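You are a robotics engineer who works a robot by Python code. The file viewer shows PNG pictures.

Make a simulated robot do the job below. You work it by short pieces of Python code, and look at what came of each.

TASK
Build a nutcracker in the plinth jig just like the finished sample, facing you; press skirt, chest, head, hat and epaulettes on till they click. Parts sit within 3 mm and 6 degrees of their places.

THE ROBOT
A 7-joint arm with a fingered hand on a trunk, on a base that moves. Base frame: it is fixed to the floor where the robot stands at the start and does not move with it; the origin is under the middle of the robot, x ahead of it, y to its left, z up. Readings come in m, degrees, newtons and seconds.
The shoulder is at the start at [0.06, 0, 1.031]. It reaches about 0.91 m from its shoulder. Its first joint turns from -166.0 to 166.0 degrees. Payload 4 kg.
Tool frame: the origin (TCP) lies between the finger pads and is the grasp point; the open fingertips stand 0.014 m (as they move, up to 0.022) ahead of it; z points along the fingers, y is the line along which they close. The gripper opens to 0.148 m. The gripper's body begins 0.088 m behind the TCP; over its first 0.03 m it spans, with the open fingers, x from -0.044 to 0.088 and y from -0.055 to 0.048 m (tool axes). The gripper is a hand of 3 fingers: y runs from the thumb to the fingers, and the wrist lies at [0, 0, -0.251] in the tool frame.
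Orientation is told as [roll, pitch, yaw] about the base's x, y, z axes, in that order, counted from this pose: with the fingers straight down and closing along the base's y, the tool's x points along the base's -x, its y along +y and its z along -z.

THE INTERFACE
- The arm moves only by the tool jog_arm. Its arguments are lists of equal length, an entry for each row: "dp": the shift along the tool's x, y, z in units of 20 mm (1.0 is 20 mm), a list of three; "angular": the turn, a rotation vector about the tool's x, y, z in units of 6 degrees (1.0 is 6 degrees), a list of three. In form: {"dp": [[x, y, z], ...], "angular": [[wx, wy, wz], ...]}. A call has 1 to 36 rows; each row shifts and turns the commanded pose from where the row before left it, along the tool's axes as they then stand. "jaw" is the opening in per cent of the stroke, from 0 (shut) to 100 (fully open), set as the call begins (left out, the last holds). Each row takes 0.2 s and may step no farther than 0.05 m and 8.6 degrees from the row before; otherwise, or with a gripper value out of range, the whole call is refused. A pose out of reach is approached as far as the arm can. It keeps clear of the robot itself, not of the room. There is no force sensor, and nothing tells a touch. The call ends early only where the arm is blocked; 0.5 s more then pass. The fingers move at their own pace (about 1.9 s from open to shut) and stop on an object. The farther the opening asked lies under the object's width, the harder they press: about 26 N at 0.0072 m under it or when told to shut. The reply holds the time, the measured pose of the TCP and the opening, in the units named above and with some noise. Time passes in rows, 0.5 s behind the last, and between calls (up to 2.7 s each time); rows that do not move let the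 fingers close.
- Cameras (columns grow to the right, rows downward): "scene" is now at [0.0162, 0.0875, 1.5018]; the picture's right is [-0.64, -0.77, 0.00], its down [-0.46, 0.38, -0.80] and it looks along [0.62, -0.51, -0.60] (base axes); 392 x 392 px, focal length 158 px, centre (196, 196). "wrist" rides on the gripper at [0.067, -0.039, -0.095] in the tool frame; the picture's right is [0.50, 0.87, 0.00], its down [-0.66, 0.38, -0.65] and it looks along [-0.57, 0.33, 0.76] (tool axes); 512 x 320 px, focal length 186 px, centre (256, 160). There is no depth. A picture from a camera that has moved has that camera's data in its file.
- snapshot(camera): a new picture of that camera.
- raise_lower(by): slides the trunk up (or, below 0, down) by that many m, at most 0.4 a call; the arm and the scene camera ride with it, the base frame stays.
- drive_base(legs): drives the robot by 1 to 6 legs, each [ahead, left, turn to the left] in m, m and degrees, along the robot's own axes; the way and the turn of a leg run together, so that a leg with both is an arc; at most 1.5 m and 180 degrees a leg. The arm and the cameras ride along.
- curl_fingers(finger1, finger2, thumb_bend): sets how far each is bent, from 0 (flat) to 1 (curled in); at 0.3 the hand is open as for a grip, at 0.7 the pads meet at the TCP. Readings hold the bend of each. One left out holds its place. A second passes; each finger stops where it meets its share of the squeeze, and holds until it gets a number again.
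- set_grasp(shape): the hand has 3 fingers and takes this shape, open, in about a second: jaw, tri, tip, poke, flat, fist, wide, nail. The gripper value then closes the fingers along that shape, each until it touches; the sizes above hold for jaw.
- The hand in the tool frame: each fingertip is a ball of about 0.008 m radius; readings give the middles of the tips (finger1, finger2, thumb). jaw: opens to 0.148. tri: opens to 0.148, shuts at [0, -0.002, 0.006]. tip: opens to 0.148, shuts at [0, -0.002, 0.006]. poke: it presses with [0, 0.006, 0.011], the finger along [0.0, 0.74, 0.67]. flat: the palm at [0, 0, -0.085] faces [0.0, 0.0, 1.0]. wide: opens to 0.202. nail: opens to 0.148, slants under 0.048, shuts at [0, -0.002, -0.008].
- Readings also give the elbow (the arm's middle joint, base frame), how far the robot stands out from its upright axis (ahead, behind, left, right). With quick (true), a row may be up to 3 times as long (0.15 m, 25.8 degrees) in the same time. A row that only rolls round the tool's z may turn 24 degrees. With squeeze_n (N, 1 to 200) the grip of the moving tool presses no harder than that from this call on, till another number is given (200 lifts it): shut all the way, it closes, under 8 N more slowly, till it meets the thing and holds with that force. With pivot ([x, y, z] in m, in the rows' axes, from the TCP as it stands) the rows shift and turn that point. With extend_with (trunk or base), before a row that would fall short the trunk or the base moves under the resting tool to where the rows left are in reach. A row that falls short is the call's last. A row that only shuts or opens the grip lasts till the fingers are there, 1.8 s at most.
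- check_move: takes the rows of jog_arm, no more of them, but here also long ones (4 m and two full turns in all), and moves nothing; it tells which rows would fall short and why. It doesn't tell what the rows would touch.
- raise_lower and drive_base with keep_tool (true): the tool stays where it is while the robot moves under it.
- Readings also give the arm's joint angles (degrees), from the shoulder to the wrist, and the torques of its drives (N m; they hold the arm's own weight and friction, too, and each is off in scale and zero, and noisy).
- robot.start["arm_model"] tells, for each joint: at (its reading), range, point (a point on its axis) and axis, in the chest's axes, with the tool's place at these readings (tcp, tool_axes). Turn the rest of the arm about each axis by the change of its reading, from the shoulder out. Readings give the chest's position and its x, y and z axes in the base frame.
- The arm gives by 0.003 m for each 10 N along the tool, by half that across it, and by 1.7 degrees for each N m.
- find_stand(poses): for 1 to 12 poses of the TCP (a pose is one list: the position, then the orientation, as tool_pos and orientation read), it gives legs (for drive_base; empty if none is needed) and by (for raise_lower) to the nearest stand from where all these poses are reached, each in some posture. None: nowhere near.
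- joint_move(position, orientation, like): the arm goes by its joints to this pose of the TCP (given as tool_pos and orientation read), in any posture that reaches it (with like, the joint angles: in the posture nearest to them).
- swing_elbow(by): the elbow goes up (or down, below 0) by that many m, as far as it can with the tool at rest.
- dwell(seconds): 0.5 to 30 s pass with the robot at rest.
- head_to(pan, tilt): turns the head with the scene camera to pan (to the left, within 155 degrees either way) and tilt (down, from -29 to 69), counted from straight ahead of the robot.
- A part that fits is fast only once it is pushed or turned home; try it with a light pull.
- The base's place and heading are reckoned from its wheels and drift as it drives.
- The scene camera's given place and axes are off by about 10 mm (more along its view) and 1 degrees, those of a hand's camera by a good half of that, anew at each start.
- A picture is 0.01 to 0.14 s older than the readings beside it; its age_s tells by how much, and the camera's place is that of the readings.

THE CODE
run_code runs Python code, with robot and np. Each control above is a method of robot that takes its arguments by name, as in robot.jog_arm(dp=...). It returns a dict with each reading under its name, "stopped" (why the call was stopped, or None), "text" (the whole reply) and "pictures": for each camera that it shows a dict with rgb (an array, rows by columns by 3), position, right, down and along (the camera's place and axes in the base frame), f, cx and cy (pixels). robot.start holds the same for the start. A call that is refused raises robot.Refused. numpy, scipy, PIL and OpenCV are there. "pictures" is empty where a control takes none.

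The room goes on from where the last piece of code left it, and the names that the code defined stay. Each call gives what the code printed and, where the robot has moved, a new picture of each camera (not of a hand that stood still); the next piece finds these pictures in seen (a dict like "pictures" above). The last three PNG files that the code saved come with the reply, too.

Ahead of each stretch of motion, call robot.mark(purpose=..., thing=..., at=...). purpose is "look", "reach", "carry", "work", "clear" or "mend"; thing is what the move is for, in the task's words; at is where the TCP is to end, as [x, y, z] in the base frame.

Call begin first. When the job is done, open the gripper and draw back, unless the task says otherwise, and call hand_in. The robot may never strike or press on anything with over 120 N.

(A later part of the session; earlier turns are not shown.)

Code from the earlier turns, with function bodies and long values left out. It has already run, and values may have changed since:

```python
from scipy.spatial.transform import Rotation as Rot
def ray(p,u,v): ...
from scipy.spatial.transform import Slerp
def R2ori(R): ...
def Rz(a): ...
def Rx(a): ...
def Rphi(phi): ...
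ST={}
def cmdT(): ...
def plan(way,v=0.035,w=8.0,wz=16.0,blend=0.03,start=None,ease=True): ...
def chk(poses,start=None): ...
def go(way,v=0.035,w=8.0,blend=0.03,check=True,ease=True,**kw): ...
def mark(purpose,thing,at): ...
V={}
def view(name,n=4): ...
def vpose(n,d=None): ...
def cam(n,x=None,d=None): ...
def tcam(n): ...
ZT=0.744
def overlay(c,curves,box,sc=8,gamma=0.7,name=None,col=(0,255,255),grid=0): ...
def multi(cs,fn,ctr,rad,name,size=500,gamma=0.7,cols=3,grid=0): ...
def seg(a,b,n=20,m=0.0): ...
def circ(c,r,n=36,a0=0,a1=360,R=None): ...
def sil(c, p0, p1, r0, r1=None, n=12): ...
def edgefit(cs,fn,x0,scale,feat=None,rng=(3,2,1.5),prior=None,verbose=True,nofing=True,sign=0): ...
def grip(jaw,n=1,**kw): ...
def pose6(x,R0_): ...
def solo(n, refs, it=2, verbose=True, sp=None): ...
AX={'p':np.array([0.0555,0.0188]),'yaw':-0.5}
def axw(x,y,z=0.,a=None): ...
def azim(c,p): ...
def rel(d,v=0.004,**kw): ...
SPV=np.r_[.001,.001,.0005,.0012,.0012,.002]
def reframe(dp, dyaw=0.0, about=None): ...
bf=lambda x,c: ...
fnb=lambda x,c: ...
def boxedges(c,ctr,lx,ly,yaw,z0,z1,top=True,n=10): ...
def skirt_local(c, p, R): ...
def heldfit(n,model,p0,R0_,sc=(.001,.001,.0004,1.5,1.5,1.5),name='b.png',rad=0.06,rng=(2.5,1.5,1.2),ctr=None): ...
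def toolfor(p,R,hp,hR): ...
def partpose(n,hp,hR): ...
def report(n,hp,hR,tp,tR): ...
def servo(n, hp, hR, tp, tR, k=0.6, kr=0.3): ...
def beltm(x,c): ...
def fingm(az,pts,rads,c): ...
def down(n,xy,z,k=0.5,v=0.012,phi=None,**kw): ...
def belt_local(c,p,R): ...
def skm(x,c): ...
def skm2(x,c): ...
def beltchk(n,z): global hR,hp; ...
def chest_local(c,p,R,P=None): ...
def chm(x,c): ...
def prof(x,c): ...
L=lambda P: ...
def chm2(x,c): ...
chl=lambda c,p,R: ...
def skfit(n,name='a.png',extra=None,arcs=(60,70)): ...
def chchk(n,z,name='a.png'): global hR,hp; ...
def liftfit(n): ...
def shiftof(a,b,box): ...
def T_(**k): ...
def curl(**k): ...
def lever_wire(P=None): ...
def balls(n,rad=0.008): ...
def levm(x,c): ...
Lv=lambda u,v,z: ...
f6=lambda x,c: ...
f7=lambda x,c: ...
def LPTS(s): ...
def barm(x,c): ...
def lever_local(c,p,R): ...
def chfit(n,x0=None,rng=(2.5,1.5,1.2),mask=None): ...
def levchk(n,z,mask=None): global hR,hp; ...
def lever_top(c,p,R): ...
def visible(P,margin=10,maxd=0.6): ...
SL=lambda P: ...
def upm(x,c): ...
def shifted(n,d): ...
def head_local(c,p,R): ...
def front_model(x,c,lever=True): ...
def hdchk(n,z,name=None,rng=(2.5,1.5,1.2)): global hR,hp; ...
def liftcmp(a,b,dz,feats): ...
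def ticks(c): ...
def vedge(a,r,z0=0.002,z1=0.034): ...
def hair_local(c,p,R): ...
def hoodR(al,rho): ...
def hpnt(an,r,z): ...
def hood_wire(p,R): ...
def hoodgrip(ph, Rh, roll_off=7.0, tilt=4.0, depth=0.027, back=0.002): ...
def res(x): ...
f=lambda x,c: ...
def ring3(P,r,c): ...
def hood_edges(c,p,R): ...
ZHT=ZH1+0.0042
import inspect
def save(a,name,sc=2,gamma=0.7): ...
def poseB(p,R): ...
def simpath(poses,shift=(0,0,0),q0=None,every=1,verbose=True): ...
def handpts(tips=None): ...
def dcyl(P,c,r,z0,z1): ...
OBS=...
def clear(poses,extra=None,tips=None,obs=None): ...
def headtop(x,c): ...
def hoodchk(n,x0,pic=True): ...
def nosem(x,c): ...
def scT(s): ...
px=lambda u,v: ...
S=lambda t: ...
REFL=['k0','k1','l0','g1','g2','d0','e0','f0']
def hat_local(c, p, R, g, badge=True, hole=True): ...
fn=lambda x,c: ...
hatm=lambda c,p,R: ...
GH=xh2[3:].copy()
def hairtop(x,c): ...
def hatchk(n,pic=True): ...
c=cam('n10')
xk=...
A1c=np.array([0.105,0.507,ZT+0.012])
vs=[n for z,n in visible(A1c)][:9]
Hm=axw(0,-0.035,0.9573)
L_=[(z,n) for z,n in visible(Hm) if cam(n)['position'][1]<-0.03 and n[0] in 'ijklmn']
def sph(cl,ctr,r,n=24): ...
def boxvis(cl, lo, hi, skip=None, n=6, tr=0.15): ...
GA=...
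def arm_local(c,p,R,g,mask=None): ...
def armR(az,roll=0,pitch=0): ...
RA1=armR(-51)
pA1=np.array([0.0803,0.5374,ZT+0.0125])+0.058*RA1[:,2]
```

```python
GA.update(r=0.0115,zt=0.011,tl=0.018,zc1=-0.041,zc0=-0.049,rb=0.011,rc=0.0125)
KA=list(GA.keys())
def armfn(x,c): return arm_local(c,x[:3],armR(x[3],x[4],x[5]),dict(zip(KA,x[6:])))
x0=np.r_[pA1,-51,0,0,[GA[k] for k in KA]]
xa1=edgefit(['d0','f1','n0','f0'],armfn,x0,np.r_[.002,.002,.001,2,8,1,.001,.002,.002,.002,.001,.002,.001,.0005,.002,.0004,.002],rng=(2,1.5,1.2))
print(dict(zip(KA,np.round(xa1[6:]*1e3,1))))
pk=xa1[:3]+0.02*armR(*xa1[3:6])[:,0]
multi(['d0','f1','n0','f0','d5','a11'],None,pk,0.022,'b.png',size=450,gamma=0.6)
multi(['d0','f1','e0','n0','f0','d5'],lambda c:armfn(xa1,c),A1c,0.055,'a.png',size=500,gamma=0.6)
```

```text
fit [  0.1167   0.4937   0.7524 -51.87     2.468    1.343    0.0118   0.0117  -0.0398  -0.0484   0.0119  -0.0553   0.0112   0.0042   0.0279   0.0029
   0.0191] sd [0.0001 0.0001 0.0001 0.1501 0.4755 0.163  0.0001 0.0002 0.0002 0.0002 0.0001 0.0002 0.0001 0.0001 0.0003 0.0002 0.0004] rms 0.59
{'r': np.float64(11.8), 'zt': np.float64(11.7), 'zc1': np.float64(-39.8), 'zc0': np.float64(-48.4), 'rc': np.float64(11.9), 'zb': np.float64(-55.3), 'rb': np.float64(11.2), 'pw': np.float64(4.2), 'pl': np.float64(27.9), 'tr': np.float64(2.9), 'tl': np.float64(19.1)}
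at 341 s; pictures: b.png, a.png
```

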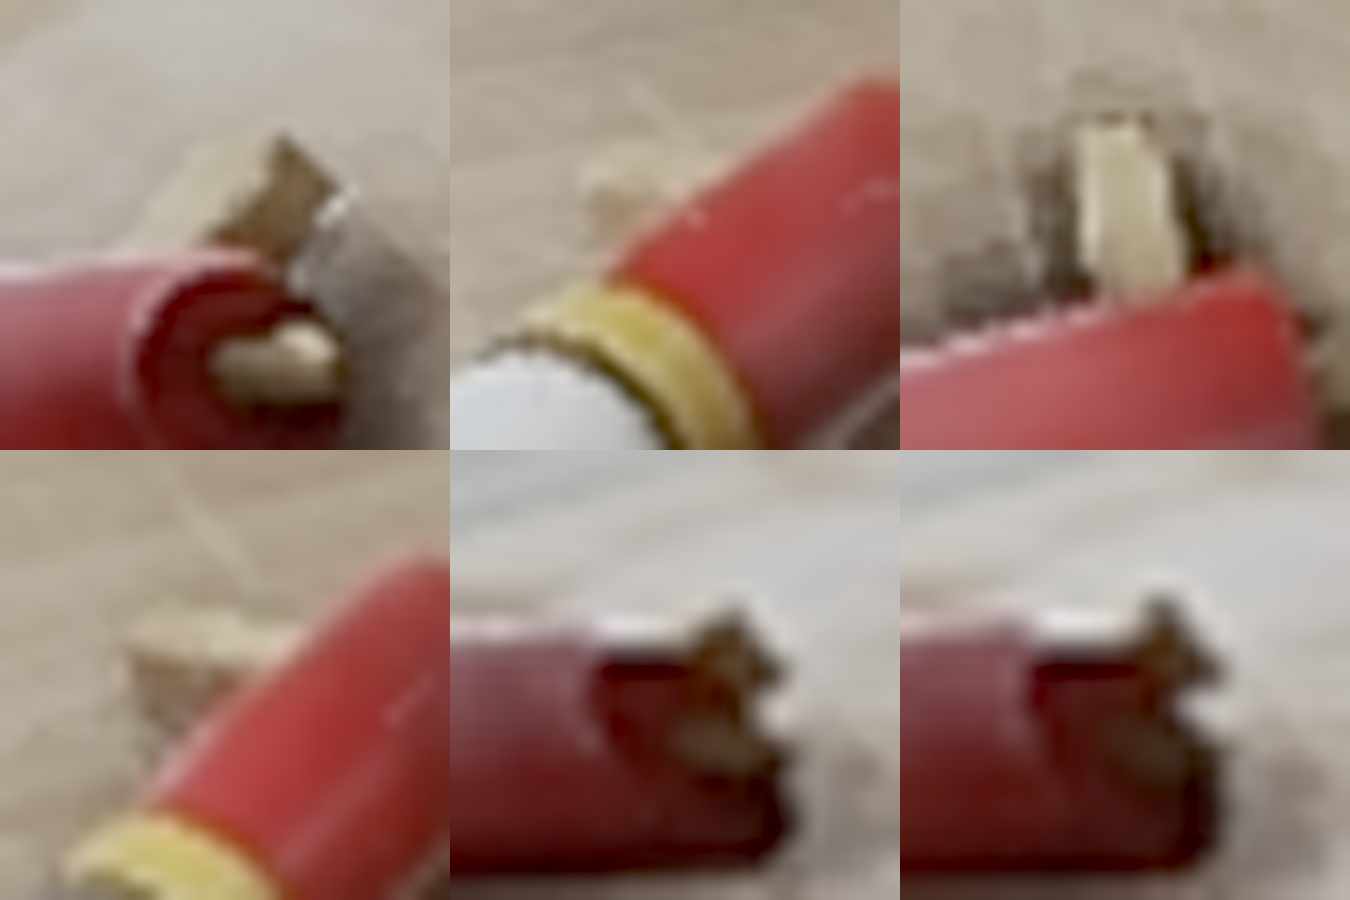

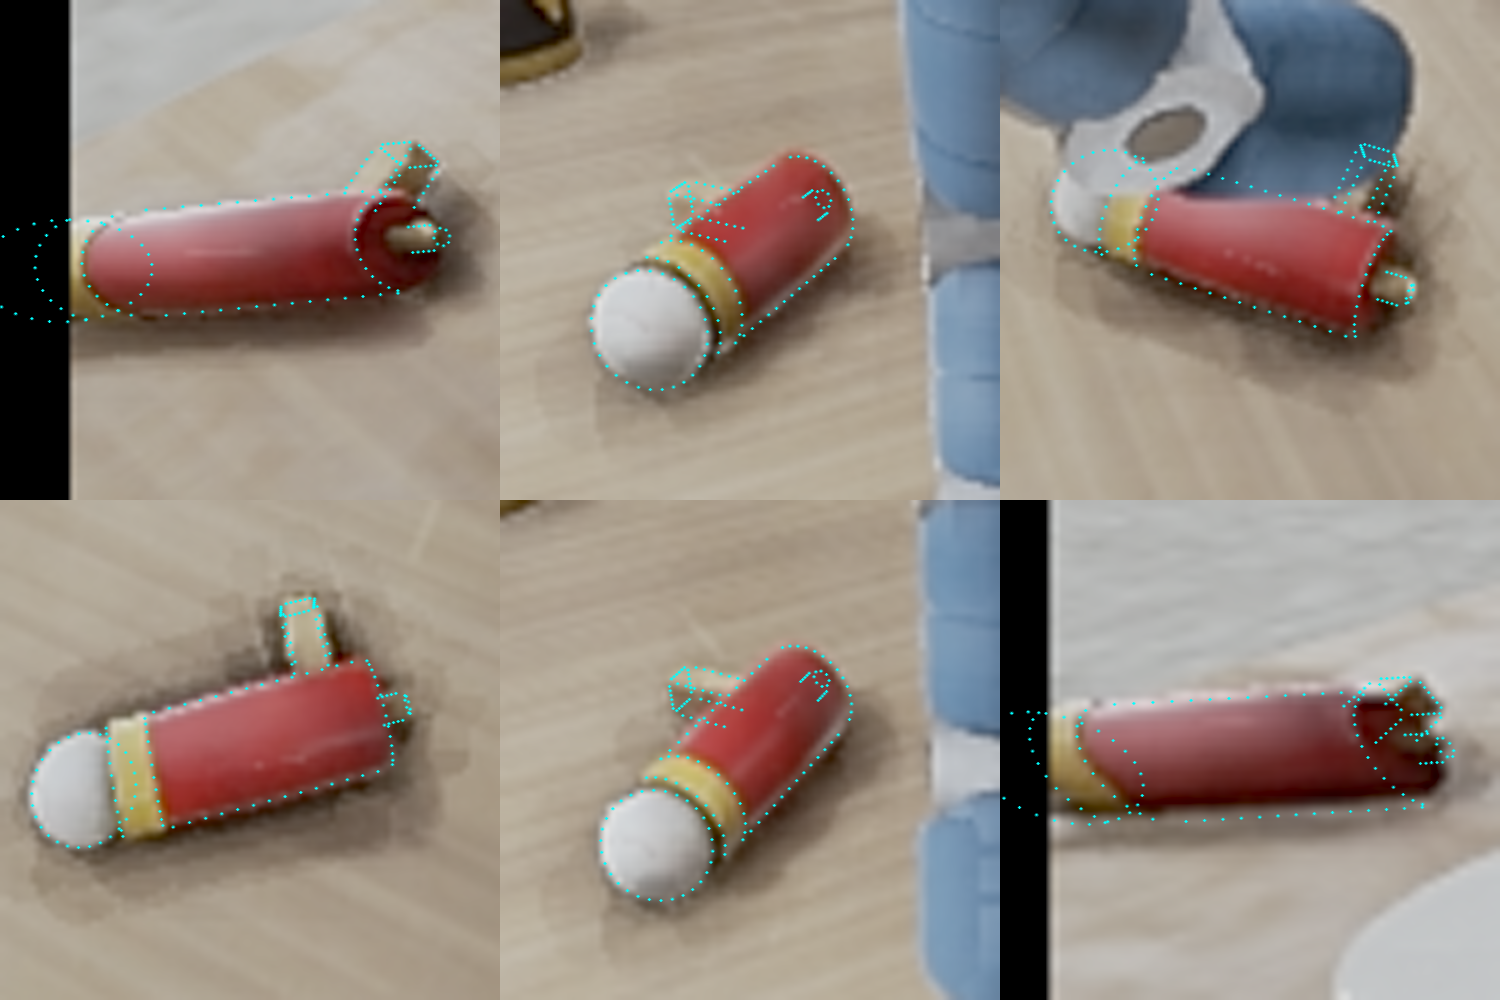

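```python
GA=dict(zip(KA,xa1[6:]))
def onplane(c,uv,nrm,d):
    r_=ray(c,*uv); r_=r_[1] if isinstance(r_,tuple) else r_
    t=(d-c['position']@nrm)/(r_@nrm); return c['position']+t*r_
for n,j1,j2 in [('m4',(219,140),(152,157)),('n4',(181,127),(101,151)),('n10',(142,111),(66,151)),('m5',(187,128),(111,151))]:
    c=tcam(n); f_=lambda u:(512-u[0],320-u[1])
    print(n,'tip',V[n]['r']['fingertips'][2],'distal',onplane(c,f_(j1),np.array([1,0,0.]),0.009),'middle',onplane(c,f_(j2),np.array([1,0,0.]),0.011))
c=tcam('m4'); T=np.array(V['m4']['r']['fingertips'])
overlay(c,[sph(c,t,0.008,30) for t in T],(150,100,400,260),5,name='a.png',grid=20);
```

```text
m4 tip [0.0002, -0.0163, 0.0056] distal [ 0.009  -0.0269 -0.0154] middle [ 0.011  -0.0489 -0.0439]
n4 tip [0.0001, -0.0379, 0.0048] distal [ 0.009  -0.0458 -0.018 ] middle [ 0.011  -0.0622 -0.0487]
n10 tip [0.0005, -0.0603, 0.0066] distal [ 0.009  -0.0628 -0.0185] middle [ 0.011  -0.0688 -0.0528]
m5 tip [-0.0003, -0.0339, 0.0065] distal [ 0.009  -0.0432 -0.0168] middle [ 0.011  -0.0601 -0.0474]
at 341 s; pictures: a.png
```

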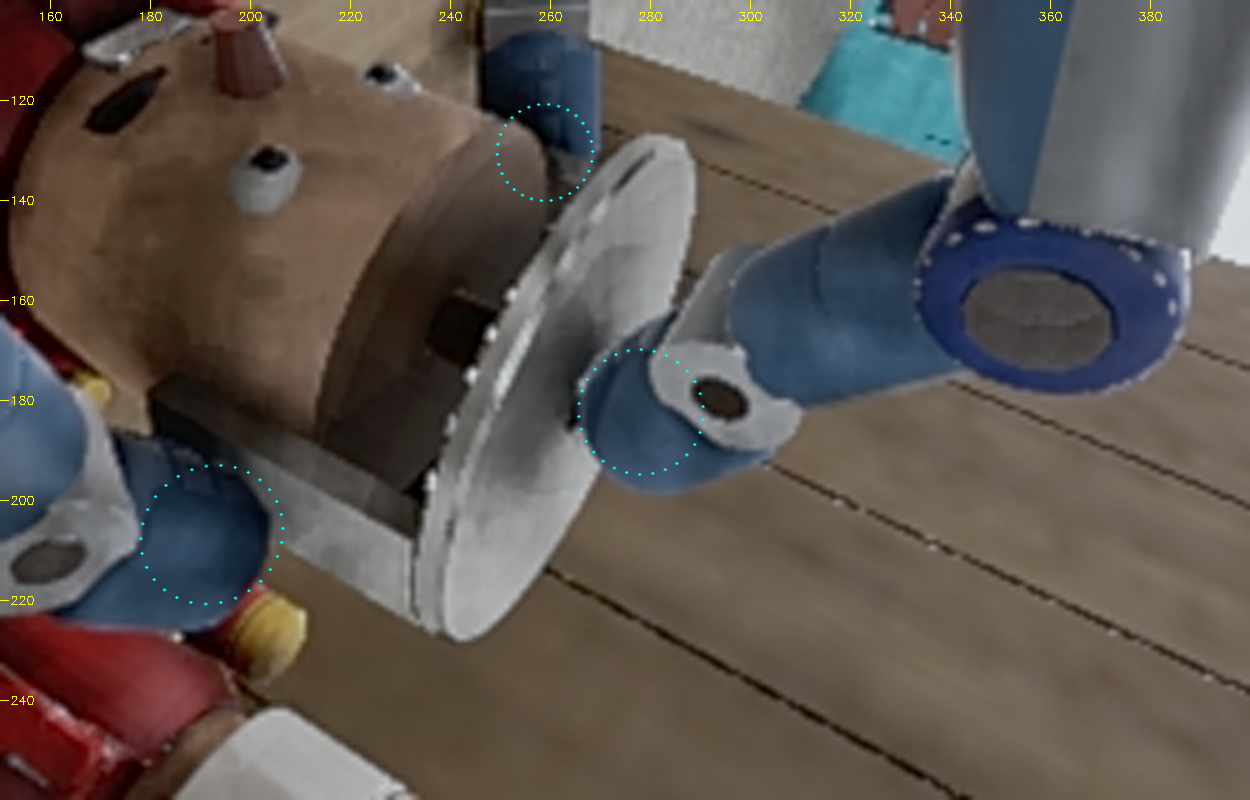

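```python
def armgrip(t,Rf,za,s=1,al=8.5,D=0.0197,off=0.):
    # tool pose in the arm's frame; s=+1: front is +y_a (plain arm), s=-1: front is -y_a (ring arm)
    c_,s_=np.cos(np.radians(t)),np.sin(np.radians(t))
    z=np.array([s_,-c_*s,0]); y=np.array([-c_,-s_*s,0]); x=np.cross(y,z)
    f=np.array([-(D+off)*np.cos(np.radians(al)),-D*np.sin(np.radians(al))*s,za])
    return f-Rf/2*y-0.006*z,np.c_[x,y,z]
pA1=np.r_[xa1[:2],ZT+0.0117]; RA1=armR(xa1[3],0,0)
gp,gR=armgrip(23,0.0295,-0.0195)
pk,Rk=pA1+RA1@gp,RA1@gR; print(pk,R2ori(Rk))
LAT=0.048
def armhome(s): # s=+1 plain arm on -Y
    x=Rz(AX['yaw'])@[0,s,0]; z=np.array([0,0,1.]); return axw(0,-s*LAT,0.9573),np.c_[x,np.cross(z,x),z]
pH,RHm=armhome(1); pp,Rp=pH+RHm@gp,RHm@gR; print(pp,Rp)
OBS['hat']=(AX['p'],0.035,1.03,1.083); OBS.pop('peg',None)
c0=cmdT()[0]
hov=pk-0.045*Rk[:,2]-0.003*RA1[:,0]
way=[(c0+[0,0,0.055],None),((0.06,0.10,1.125),Rphi(-25)),((0.08,0.28,1.03),Rphi(-110)),((0.075,0.44,0.88),Slerp([0,1],Rot.from_matrix([Rphi(-170),Rk]))(0.6).as_matrix()),(hov,Rk)]
ps=plan(way,v=0.035,w=8); print(len(ps),chk(ps)); clear(ps); o=simpath(ps,every=5)
Rm=Slerp([0,1],Rot.from_matrix([Rphi(-150),Rp]))
way2=[(pk+[0,0,0.06],Rk),((0.08,0.3,1.08),Rphi(-180)),((0.06,0.05,1.17),Rphi(-150)),((0.045,-0.09,1.12),Rm(0.45).as_matrix()),((0.04,-0.085,0.99),Rp),(pp+[0,-0.025,0],Rp)]
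ps2=plan(way2,start=(pk,Rk)); simpath(ps2,q0=o[-1][0],every=4); clear(ps2,tips=[[0.0255,0.0147,0.006],[-0.0255,0.0147,0.006],[0,-0.022,0.006]])
```

```text
[0.0981 0.504  0.7623] [-23.     0.   128.13]
[ 0.0494 -0.0392  0.9378] [[ 0.      0.4019  0.9157]
 [ 0.     -0.9157  0.4019]
 [ 1.      0.      0.    ]]
30 every row is in reach
   body (0.0959, 0, [0.051, 0.03, 0.006])
   head (0.0417, 0, [0.051, 0.03, 0.006])
   beard (0.0883, 0, [0.051, 0.03, 0.006])
   handle (0.0835, 0, [-0.052, 0.031, 0.006])
   sample (0.0991, 0, [-0.052, 0.031, 0.006])
   sample top (0.0734, 0, [-0.065, 0.039, -0.012])
   hat (0.0111, 0, [0.051, 0.03, 0.006])
0 [0.059 0.013 1.088] [ 13   0 -21 117  -1  63 -95] e 0.0 elbow [-0.194  0.187  1.45 ] wrist [0.059 0.016 1.339]
5 [0.061 0.111 1.119] [  9  -9  -9 120  -1  69 -47] e 0.0 elbow [-0.24   0.204  1.451] wrist [0.061 0.111 1.37 ]
10 [0.07  0.194 1.075] [  7  -7   4 127   1  61   6] e 0.0 elbow [-0.229  0.21   1.452] wrist [0.071 0.194 1.326]
15 [0.079 0.277 1.03 ] [  2  -1  14 129   1  52  61] e 0.0 elbow [-0.192  0.215  1.45 ] wrist [0.079 0.276 1.281]
20 [0.078 0.356 0.959] [ -7   9  16 134   4  32 107] e 0.0 elbow [-0.139  0.229  1.441] wrist [0.065 0.328 1.207]
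25 [0.075 0.435 0.883] [-33  22   3 136   9   9 153] e 0.0 elbow [-0.09   0.296  1.412] wrist [0.034 0.392 1.127]
29 [0.082 0.491 0.804] [-39  39   6 133  20 -17 165] e 0.0 elbow [-0.037  0.363  1.35 ] wrist [0.005 0.431 1.035]
0 [0.098 0.504 0.781] [-39  45   5 128  19 -17 164] e 0.0 elbow [-0.021  0.375  1.327] wrist [0.021 0.444 1.012]
4 [0.093 0.444 0.898] [-37  21  -2 134  14   9 158] e 0.0 elbow [-0.101  0.3    1.415] wrist [0.04  0.398 1.138]
8 [0.085 0.359 1.005] [-32   3  -8 130   4  41 148] e 0.0 elbow [-0.174  0.231  1.447] wrist [0.065 0.338 1.254]
12 [0.077 0.261 1.094] [-25  -7 -14 122  -2  64 128] e 0.0 elbow [-0.224  0.197  1.452] wrist [0.077 0.261 1.345]
16 [0.067 0.132 1.14 ] [-13 -11 -25 117  -5  73  91] e 0.0 elbow [-0.249  0.185  1.45 ] wrist [0.067 0.132 1.391]
20 [0.056 0.012 1.156] [ -7 -12 -42 113   0  68  53] e 0.0 elbow [-0.261  0.177  1.448] wrist [0.009 0.001 1.402]
24 [ 0.045 -0.085  1.115] [ 11  11 -68 118  55  73 -22] e 0.0 elbow [-0.152  0.16   1.441] wrist [-0.115 -0.132  1.302]
28 [ 0.042 -0.087  1.037] [ 46  40 -46 123  82 104 -67] e 0.0 elbow [-0.077  0.02   1.355] wrist [-0.182 -0.17   1.113]
32 [ 0.048 -0.068  0.947] [ 60  63 -27 116  85 114 -88] e 0.0 elbow [-0.076 -0.071  1.239] wrist [-0.182 -0.169  0.947]
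33 [ 0.049 -0.064  0.938] [ 60  64 -27 116  86 114 -89] e 0.0 elbow [-0.074 -0.073  1.231] wrist [-0.18  -0.165  0.938]
   body (0.0143, 33, [0.0, -0.027, 0.0])
   head (0.028, 32, [0.0, -0.038, -0.012])
   beard (0.026, 33, [0.0, -0.038, -0.012])
   handle (0.0539, 33, [0.0, -0.022, 0.006])
   sample (0.121, 33, [0.026, 0.015, 0.006])
   sample top (0.1211, 20, [0.039, 0.023, -0.012])
   hat (0.0335, 26, [0.0, -0.038, -0.012])
at 341 s; pictures: scene, wrist
```

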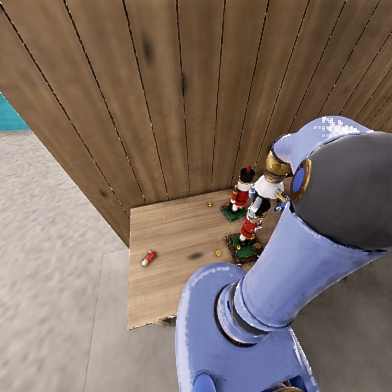

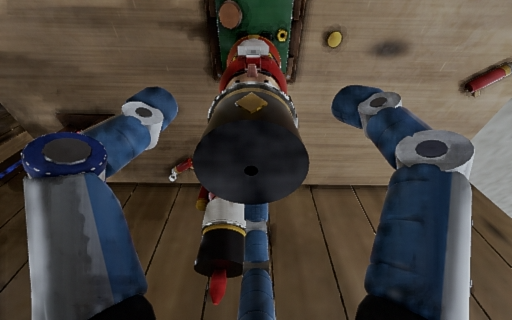

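```python
gp2,gR2=armgrip(38,0.0295,-0.0255,al=-8)
pq,Rq=pH+RHm@gp2,RHm@gR2
allp=ps[2::3]+[ps[-1],(pk,Rk)]+ps2[3::2]+[ps2[-1],(pp,Rp),(pq,Rq)]
print(len(allp),chk(allp))
print(robot.find_stand(poses=[poseB(pp,Rp),poseB(pq,Rq),poseB(pk,Rk)])['text'][:200])
```

```text
31 every row is in reach
code204:6: UserWarning: Gimbal lock detected. Setting third angle to zero since it is not possible to uniquely determine all angles.
  print(robot.find_stand(poses=[poseB(pp,Rp),poseB(pq,Rq),poseB(pk,Rk)])['text'][:200])
legs: []
by: 0.0
at 341 s; pictures: scene, wrist
```

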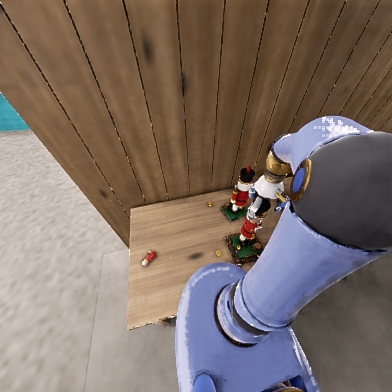

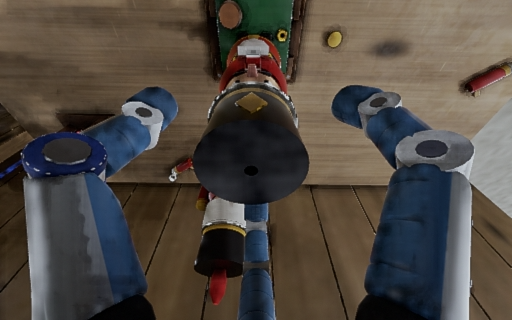

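```python
mark('reach','plain arm',pk)
way[-1]=(hov+[0.001,-0.003,0],Rk)
go(way,v=0.035,w=8)
view('o0'); solo('o0',REFL+['n0','f1'],sp=SPV*3)
c=cam('o0'); overlay(c,armfn(xa1,c),(156,130,356,310),5,name='a.png');
```

```text
t 347.6 T [0.0793 0.4963 0.8035] rpy [-23.4  -0.6 128.3] phi 158.3 err mm [-3.7  8.  -0.3] deg [0.72 0.06 0.2 ] w 0.1003 stop None
  q [-31.6, 40.2, 14.1, 133.2, 31.9, -18.9, 150.6] tau [-0.35, -17.81, 0.71, -2.13, -0.14, -0.59, -0.03] bend [0.42, 0.42, 0.44]
o0 mount [ 0.0665 -0.0408 -0.0948] [-36.95 -21.18  57.37] | vs cmd [ 0.059  -0.0419 -0.0933] [-36.91 -21.94  57.14]
o0 matches [('k1', 4), ('g1', 4), ('g2', 4), ('d0', 4), ('e0', 16), ('f0', 14), ('n0', 11), ('f1', 11)] d [0.91 1.41 0.69] [-0.24 -0.08 -0.68] rms 0.59 pose [0.0808 0.4984 0.8044]
at 348 s; pictures: scene, wrist, a.png
```

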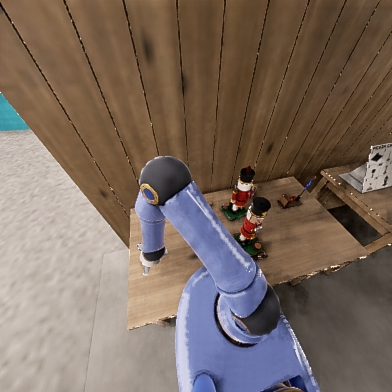

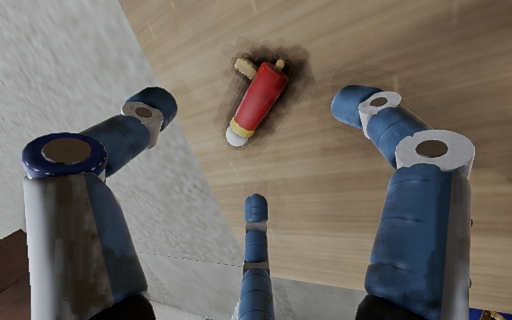

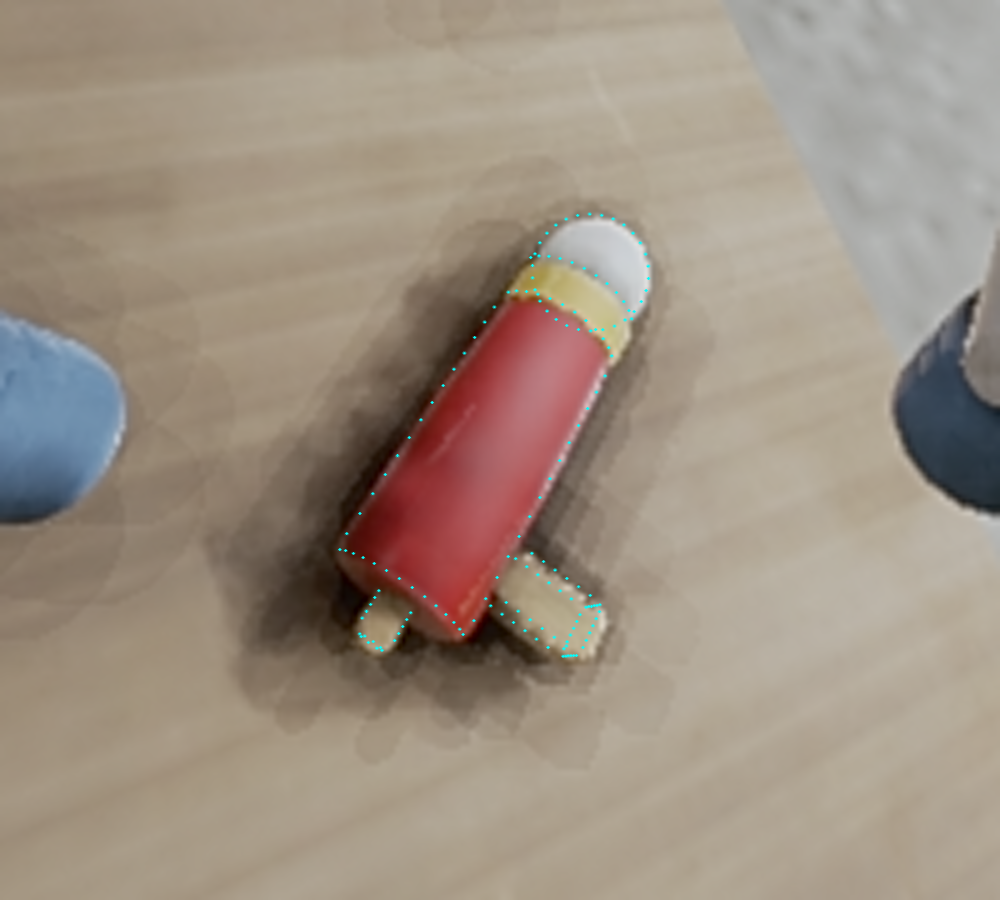

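```python
GA.update(r=0.0123,r0=0.0112,pl=0.0295,ch=0.0018,rc=0.012); KA=list(GA.keys())
def arm_local(c,p,R,g,parts='cbpt'):
    cl={'position':R.T@(c['position']-p)}; a=azim(cl,[0,0]); P=cl['position']; out=[]
    if 'c' in parts:
        out+=sil(cl,[0,0,g['zc1']+0.004],[0,0,g['zt']-0.003],g['r0'],g['r'],n=14)
        out+=[circ([0,0,g['zt']],g['r'],14,a-70,a+70),circ([0,0,g['zc1']],g['rc'],12,a-65,a+65),circ([0,0,g['zc0']],g['rc'],12,a-65,a+65)]
    if 'b' in parts: out+=[sph(cl,[0,0,g['zb']],g['rb'],30)]
    if 'p' in parts:
        w=g['pw']; l=g['pl']; ch=g['ch']
        for sy in(1,-1):
            for sz in(1,-1): out.append(seg([g['r']+0.002,sy*w,sz*w],[l-ch,sy*w,sz*w],7,0.05))
        w2=w-ch*0.7; Q=[np.array([l,sy*w2,sz*w2]) for sy,sz in((1,1),(1,-1),(-1,-1),(-1,1))]
        out+=[seg(Q[i],Q[(i+1)%4],4,0.15) for i in range(4)]
    if 't' in parts: out+=sil(cl,[0,0,g['zt']+0.001],[0,0,g['tl']-0.002],g['tr'],n=5)+[circ([0,0,g['tl']],g['tr']*0.7,8,0,315)]
    return [q@R.T+p for q in out]
x0=np.r_[xa1[:6],[GA[k] for k in KA]]
xa1=edgefit(['o0','o0','d0','f1','n0','f0'],armfn,x0,np.r_[.002,.002,.001,2,8,1,.001,.002,.002,.002,.001,.002,.001,.0005,.002,.0004,.002,.001,.0005],rng=(2,1.5,1.2))
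print({k:round(float(v_)*1e3,1) for k,v_ in zip(KA,xa1[6:])})
c=cam('o0'); overlay(c,armfn(xa1,c),(210,160,300,270),10,name='a.png');overlay(c,[],(240,230,290,270),18,name='b.png');
```

```text
fit [  0.1171   0.4934   0.752  -52.322    2.0227   1.3667   0.0123   0.012   -0.04    -0.0484   0.012   -0.0554   0.0112   0.0045   0.0305   0.0032
   0.0194   0.0118   0.0033] sd [0.0001 0.0001 0.0001 0.076  0.4633 0.1476 0.0001 0.0001 0.0001 0.0001 0.0001 0.0001 0.0001 0.     0.0001 0.0001 0.0001 0.0001 0.0003] rms 0.6
{'r': 12.3, 'zt': 12.0, 'zc1': -40.0, 'zc0': -48.4, 'rc': 12.0, 'zb': -55.4, 'rb': 11.3, 'pw': 4.5, 'pl': 30.5, 'tr': 3.2, 'tl': 19.4, 'r0': 11.8, 'ch': 3.3}
at 348 s; pictures: a.png, b.png
```

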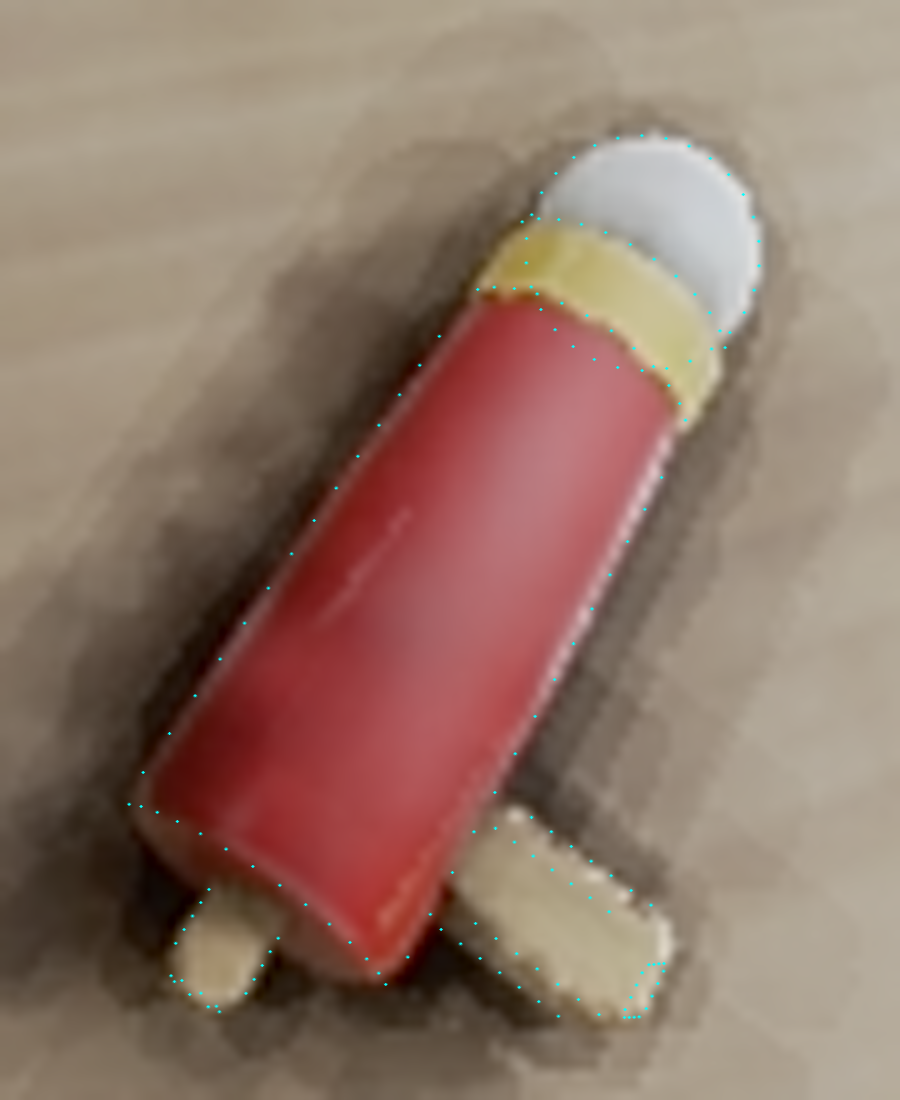

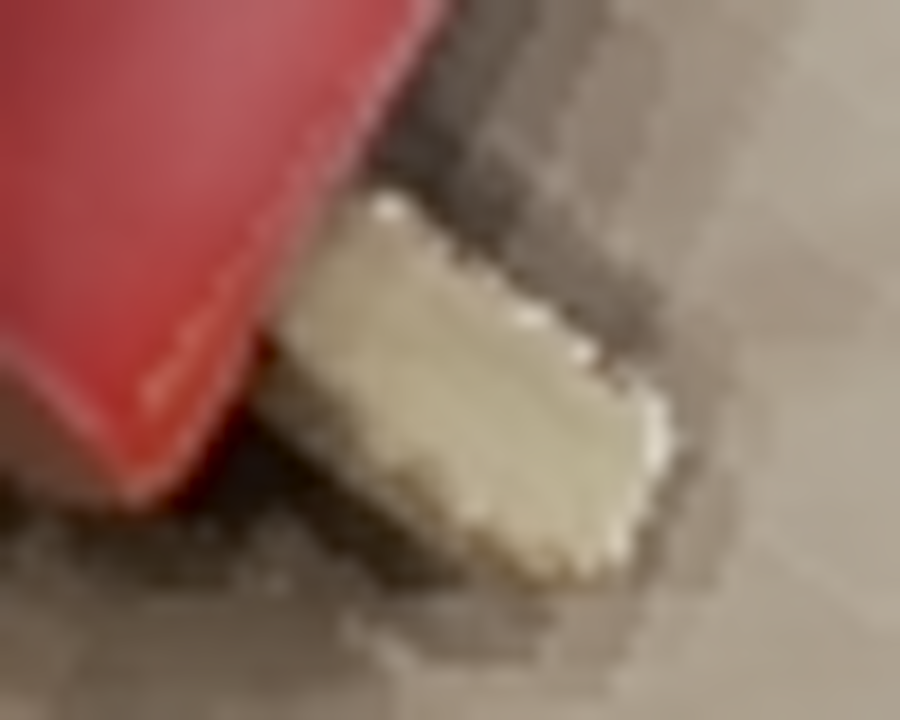

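```python
GA.update(r=0.0119,r0=0.011,zt=0.0118,zc1=-0.0402,zc0=-0.0478,rc=0.0121,zb=-0.0548,rb=0.011,pw=0.0042,pl=0.0285,tr=0.003,tl=0.019,ch=0.001)
x0=np.r_[xa1[:2],ZT+0.0119,xa1[3],0,0,[GA[k] for k in KA]]
xb1=edgefit(['o0'],armfn,x0,np.r_[.002,.002,.0001,2,4,0.3,.0005,.0005,.001,.001,.0005,.001,.0005,.0003,.001,.0003,.001,.0005,.0003],rng=(2,1.2,1.0))
print({k:round(float(v_)*1e3,1) for k,v_ in zip(KA,xb1[6:])})
overlay(cam('o0'),armfn(xb1,cam('o0')),(210,160,300,270),8,name='b.png')
GA=dict(zip(KA,xb1[6:]))
pA1=xb1[:3].copy(); RA1=armR(xb1[3],0,0)
gp,gR=armgrip(23,0.0295,-0.0195,al=9)
pk,Rk=pA1+RA1@gp,RA1@gR
def tocmd(n,p,R,k=0.1,kr=0.1):
    pt,Rt=vpose(n); c_,cR=cmdT(); e=pt-c_; er=Rot.from_matrix(Rt@cR.T).as_rotvec()
    return p-(1-k)*e, Rot.from_rotvec(-(1-kr)*er).as_matrix()@R
p_,R_=tocmd('o0',pk-0.011*Rk[:,2]-0.002*RA1[:,0],Rk); print(p_-cmdT()[0])
go([(p_-0.014*Rk[:,2],R_),(p_,R_)],v=0.005,w=2,blend=0.003,jaw=29)
view('o1'); solo('o1',['o0','e0','f0','n0','f1'],sp=SPV*3); print(ST['r']['fingertips'])
```

```text
fit [  0.1172   0.4927   0.7542 -52.7908   2.7054   0.1345   0.0124   0.0122  -0.0397  -0.0477   0.0118  -0.0556   0.0111   0.0043   0.0296   0.0031
   0.0191   0.0117   0.0011] sd [0.0001 0.0002 0.0001 0.1195 2.1623 0.2828 0.0001 0.0002 0.0003 0.0004 0.0003 0.0003 0.0001 0.0001 0.0003 0.0001 0.0003 0.0001 0.0003] rms 0.45
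{'r': 12.4, 'zt': 12.2, 'zc1': -39.7, 'zc0': -47.7, 'rc': 11.8, 'zb': -55.6, 'rb': 11.1, 'pw': 4.3, 'pl': 29.6, 'tr': 3.1, 'tl': 19.1, 'r0': 11.7, 'ch': 1.1}
[ 0.0128  0.0021 -0.0319]
t 349.6 T [0.0951 0.4975 0.7733] rpy [-23.1   0.3 127.8] phi 157.8 err mm [-0.6  7.2  1.4] deg [ 0.21 -0.29  0.18] w 0.042 stop None
  q [-30.5, 46.6, 14.0, 129.3, 30.4, -21.2, 149.9] tau [0.11, -19.24, 0.93, -2.06, -0.23, -0.53, -0.05] bend [0.59, 0.59, 0.58]
o1 mount [ 0.0659 -0.0406 -0.095 ] [-37.14 -21.53  57.29] | vs cmd [ 0.0598 -0.0443 -0.095 ] [-36.87 -21.7   57.02]
o1 matches [('o0', 16), ('e0', 16), ('f0', 10), ('n0', 10), ('f1', 6)] d [ 0.29  0.27 -0.38] [ 0.01  0.04 -0.65] rms 0.55 pose [0.0956 0.4988 0.7733]
[[0.0253, 0.0137, 0.0057], [-0.0257, 0.0141, 0.0057], [-0.0004, -0.0283, 0.0059]]
at 350 s; pictures: scene, wrist, b.png
```

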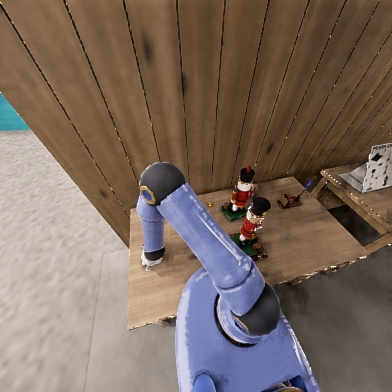

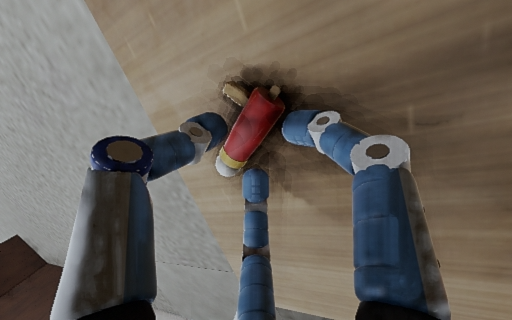

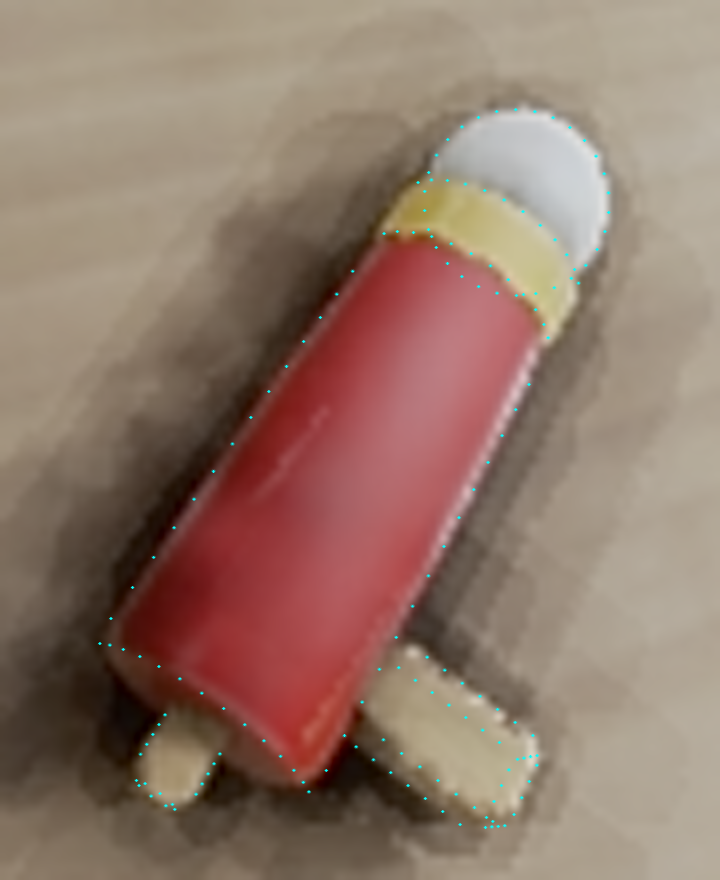

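```python
xb2=edgefit(['o1'],armfn,np.r_[xb1[:6],[GA[k] for k in KA]],np.r_[.002,.002,.0001,2,4,0.3,.0003,.0003,.0005,.0005,.0003,.0005,.0003,.0003,.0005,.0003,.0005,.0003,.0003],rng=(2,1.2,1.0))
print({k:round(float(v_)*1e3,1) for k,v_ in zip(KA,xb2[6:])})
c=cam('o1'); pt,Rt=vpose('o1'); T=np.array(V['o1']['r']['fingertips'])@Rt.T+pt
overlay(c,armfn(xb2,c)+[sph(c,t,0.008) for t in T],(190,115,330,250),7,name='a.png')
pA1=xb2[:3].copy(); RA1=armR(xb2[3],0,0)
print('tips in arm frame',np.round((T-pA1)@RA1*1e3,1))
gp,gR=armgrip(23,0.029,-0.0195,al=9)
pk,Rk=pA1+RA1@gp,RA1@gR; print(pk-pt,np.degrees(Rot.from_matrix(Rk@Rt.T).as_rotvec()))
```

```text
fit [  0.1173   0.4927   0.7542 -52.7426   3.8261   0.1034   0.0122   0.0123  -0.0397  -0.0477   0.0117  -0.0555   0.011    0.0042   0.0295   0.0031
   0.019    0.0117   0.0013] sd [0.0001 0.0001 0.0001 0.1115 1.2834 0.2535 0.0001 0.0002 0.0003 0.0003 0.0002 0.0003 0.0001 0.0001 0.0002 0.0001 0.0003 0.0001 0.0003] rms 0.51
{'r': 12.2, 'zt': 12.3, 'zc1': -39.7, 'zc0': -47.7, 'rc': 11.7, 'zb': -55.5, 'rb': 11.0, 'pw': 4.2, 'pl': 29.5, 'tr': 3.1, 'tl': 19.0, 'r0': 11.7, 'ch': 1.3}
tips in arm frame [[-23.9   8.6   7.4]
 [-24.3   8.3 -43.6]
 [ 14.8  24.8 -18.3]]
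[ 0.0031  0.0044 -0.011 ] [0.0736 0.1211 0.0307]
at 350 s; pictures: a.png
```

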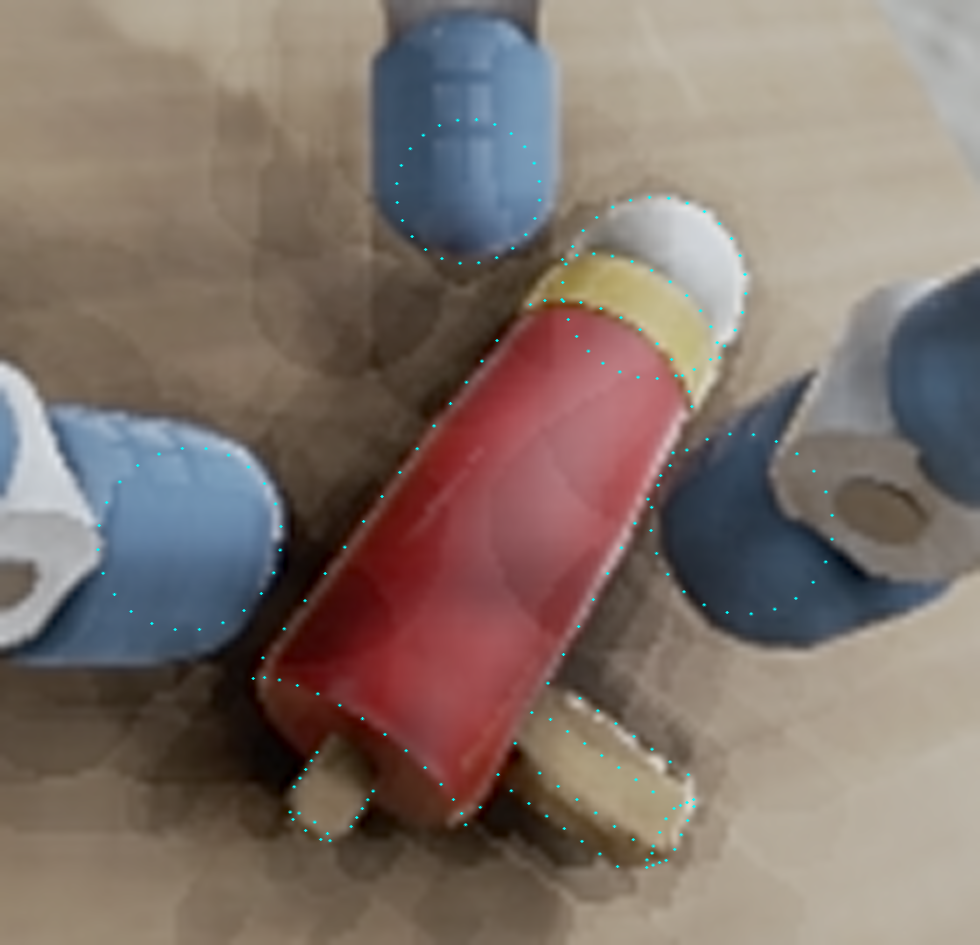

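```python
c0=cmdT()[0]; d=pk-pt
go([(c0+d-0.002*RA1[:,0]+[0,0,0.001],None),(c0+d,None)],v=0.003,blend=0.001)
view('o2'); solo('o2',['o0','o1','e0','f0','n0','f1'],sp=SPV*3)
GA=dict(zip(KA,xb2[6:]))
af=lambda x,c:arm_local(c,x[:3],armR(*x[3:6]),GA)
xb3=edgefit(['o2'],af,xb2[:6],[.002,.002,.0001,2,5,0.3],rng=(2,1.2,1.0))
c=cam('o2'); pt,Rt=vpose('o2'); T=np.array(V['o2']['r']['fingertips'])@Rt.T+pt
overlay(c,af(xb3,c),(190,115,330,250),7,name='a.png')
print('tips in arm frame',np.round((T-xb3[:3])@armR(xb3[3])*1e3,1),'over table',T[:,2]-ZT)
```

```text
t 351.1 T [0.0984 0.5034 0.762 ] rpy [-23.2   0.3 127.8] phi 157.8 err mm [-0.4  8.7  1.1] deg [ 0.28 -0.37  0.18] w 0.0428 stop None
  q [-30.6, 49.0, 14.0, 127.4, 30.3, -21.9, 149.7] tau [-0.32, -19.48, 0.69, -2.13, -0.1, -0.51, -0.06] bend [0.59, 0.59, 0.58]
o2 mount [ 0.0678 -0.0387 -0.0936] [-37.07 -21.43  57.33] | vs cmd [ 0.0607 -0.0432 -0.0929] [-36.71 -21.65  57.05]
o2 matches [('o0', 12), ('o1', 17), ('e0', 14), ('f0', 7), ('n0', 8), ('f1', 4)] d [0.5  0.06 0.55] [-0.    0.06 -0.69] rms 0.6 pose [0.0993 0.5033 0.7619]
fit [  0.1174   0.4926   0.7541 -52.797    1.7034   0.1707] sd [0.0001 0.0001 0.0001 0.0913 0.5618 0.1261] rms 0.48
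tips in arm frame [[-18.3  -2.8   5.9]
 [-18.7  -3.1 -45.1]
 [ 22.3  14.7 -19.8]] over table [0.0091 0.0088 0.0266]
at 351 s; pictures: scene, wrist, a.png
```

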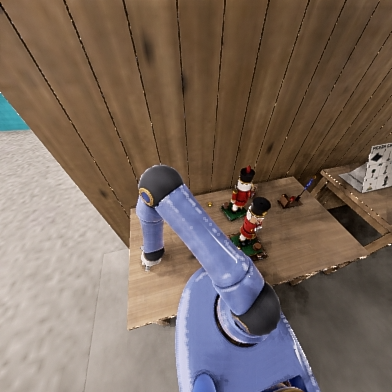

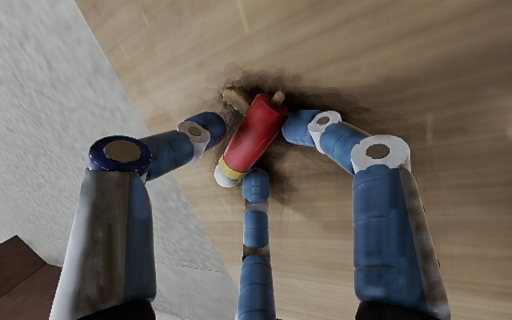

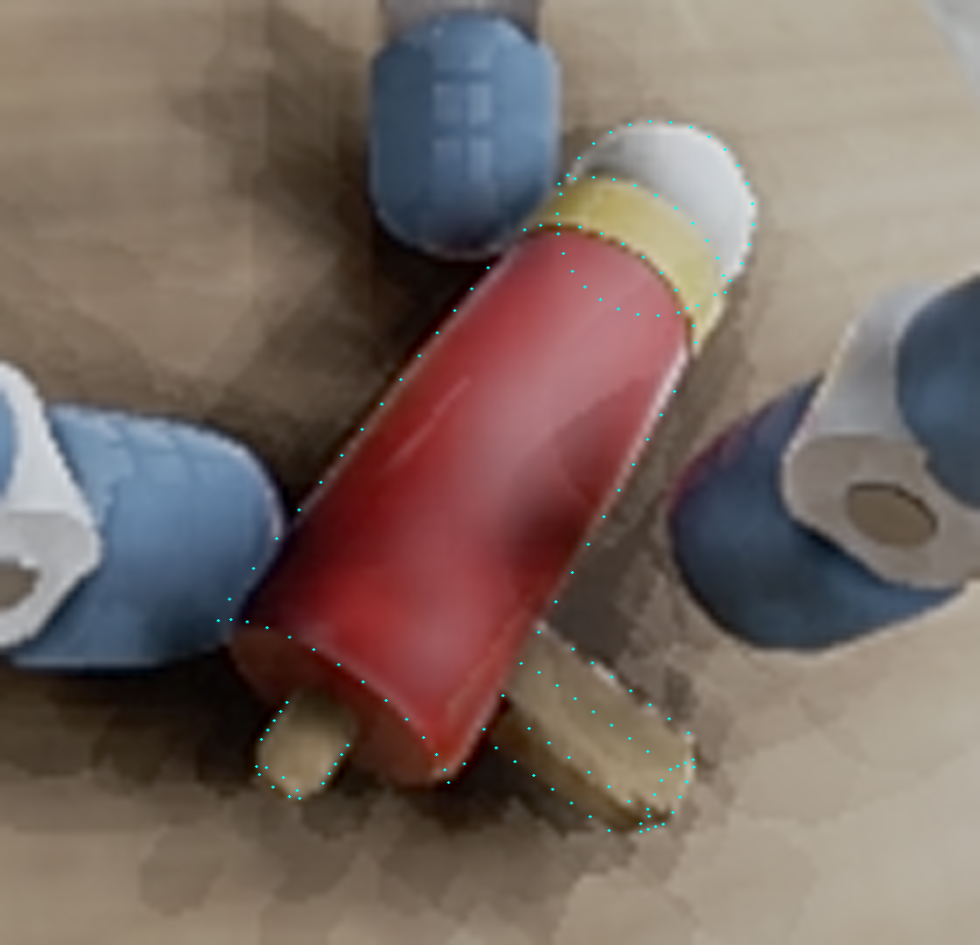

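```python
rel(0.0012*RA1[:,0],v=0.002,squeeze_n=10)
curl(thumb_bend=0.70)
view('o3')
pt,Rt=vpose('o2'); hA=Rt.T@(xb3[:3]-pt); hRA=Rt.T@armR(*xb3[3:6])
armm=lambda c,p,R:arm_local(c,p,R,GA)
h1,hr1=heldfit('o3',armm,hA+[0,0.001,0],hRA,sc=(.002,.002,.001,6,2,2),name='a.png',rad=0.05,rng=(3,2,1.2),ctr=[0,0,0.01])
T=np.array(V['o3']['r']['fingertips']); print('tips in arm frame',np.round((T-h1)@hr1*1e3,1),'tool z in arm',hr1[2])
```

```text
t 351.8 T [0.0984 0.5034 0.7621] rpy [-23.2   0.3 127.8] phi 157.8 err mm [-1.4  8.   1.2] deg [ 0.28 -0.37  0.18] w 0.0428 stop None
  q [-30.6, 49.0, 14.0, 127.4, 30.3, -21.9, 149.7] tau [-0.17, -19.93, 0.81, -2.07, -0.13, -0.56, -0.04] bend [0.59, 0.59, 0.58]
t 353.1 T [0.0983 0.5026 0.763 ] rpy [-23.4   0.2 127.8] phi 157.8 err mm [-1.5  7.2  2.1] deg [ 0.48 -0.47  0.18] w 0.0275 stop None
  q [-30.6, 48.9, 14.0, 127.4, 30.3, -21.9, 149.7] tau [-0.44, -18.16, 0.58, -1.06, 0.03, 0.26, -0.07] bend [0.59, 0.59, 0.67]
  tips [[0.0254, 0.0146, 0.0054], [-0.0251, 0.0149, 0.0064], [-0.0002, -0.0202, 0.0108]] R [29.3 29.2 20.2]
o3 mount [ 0.0669 -0.0394 -0.0952] [-37.   -21.33  57.35] | vs cmd [ 0.0605 -0.0422 -0.0961] [-36.5  -21.74  57.03]
fit [ 0.0196 -0.0028  0.0104  0.841  -0.0066 -0.0797] sd [0.0001 0.0001 0.0003 0.5756 0.2234 0.1203] rms 0.58
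tips in arm frame [[-18.   -1.4   5.8]
 [-17.9  -2.8 -44.7]
 [ 16.5   5.6 -19.8]] tool z in arm [ 0.3517 -0.9361  0.0061]
at 353 s; pictures: scene, wrist, a.png
```

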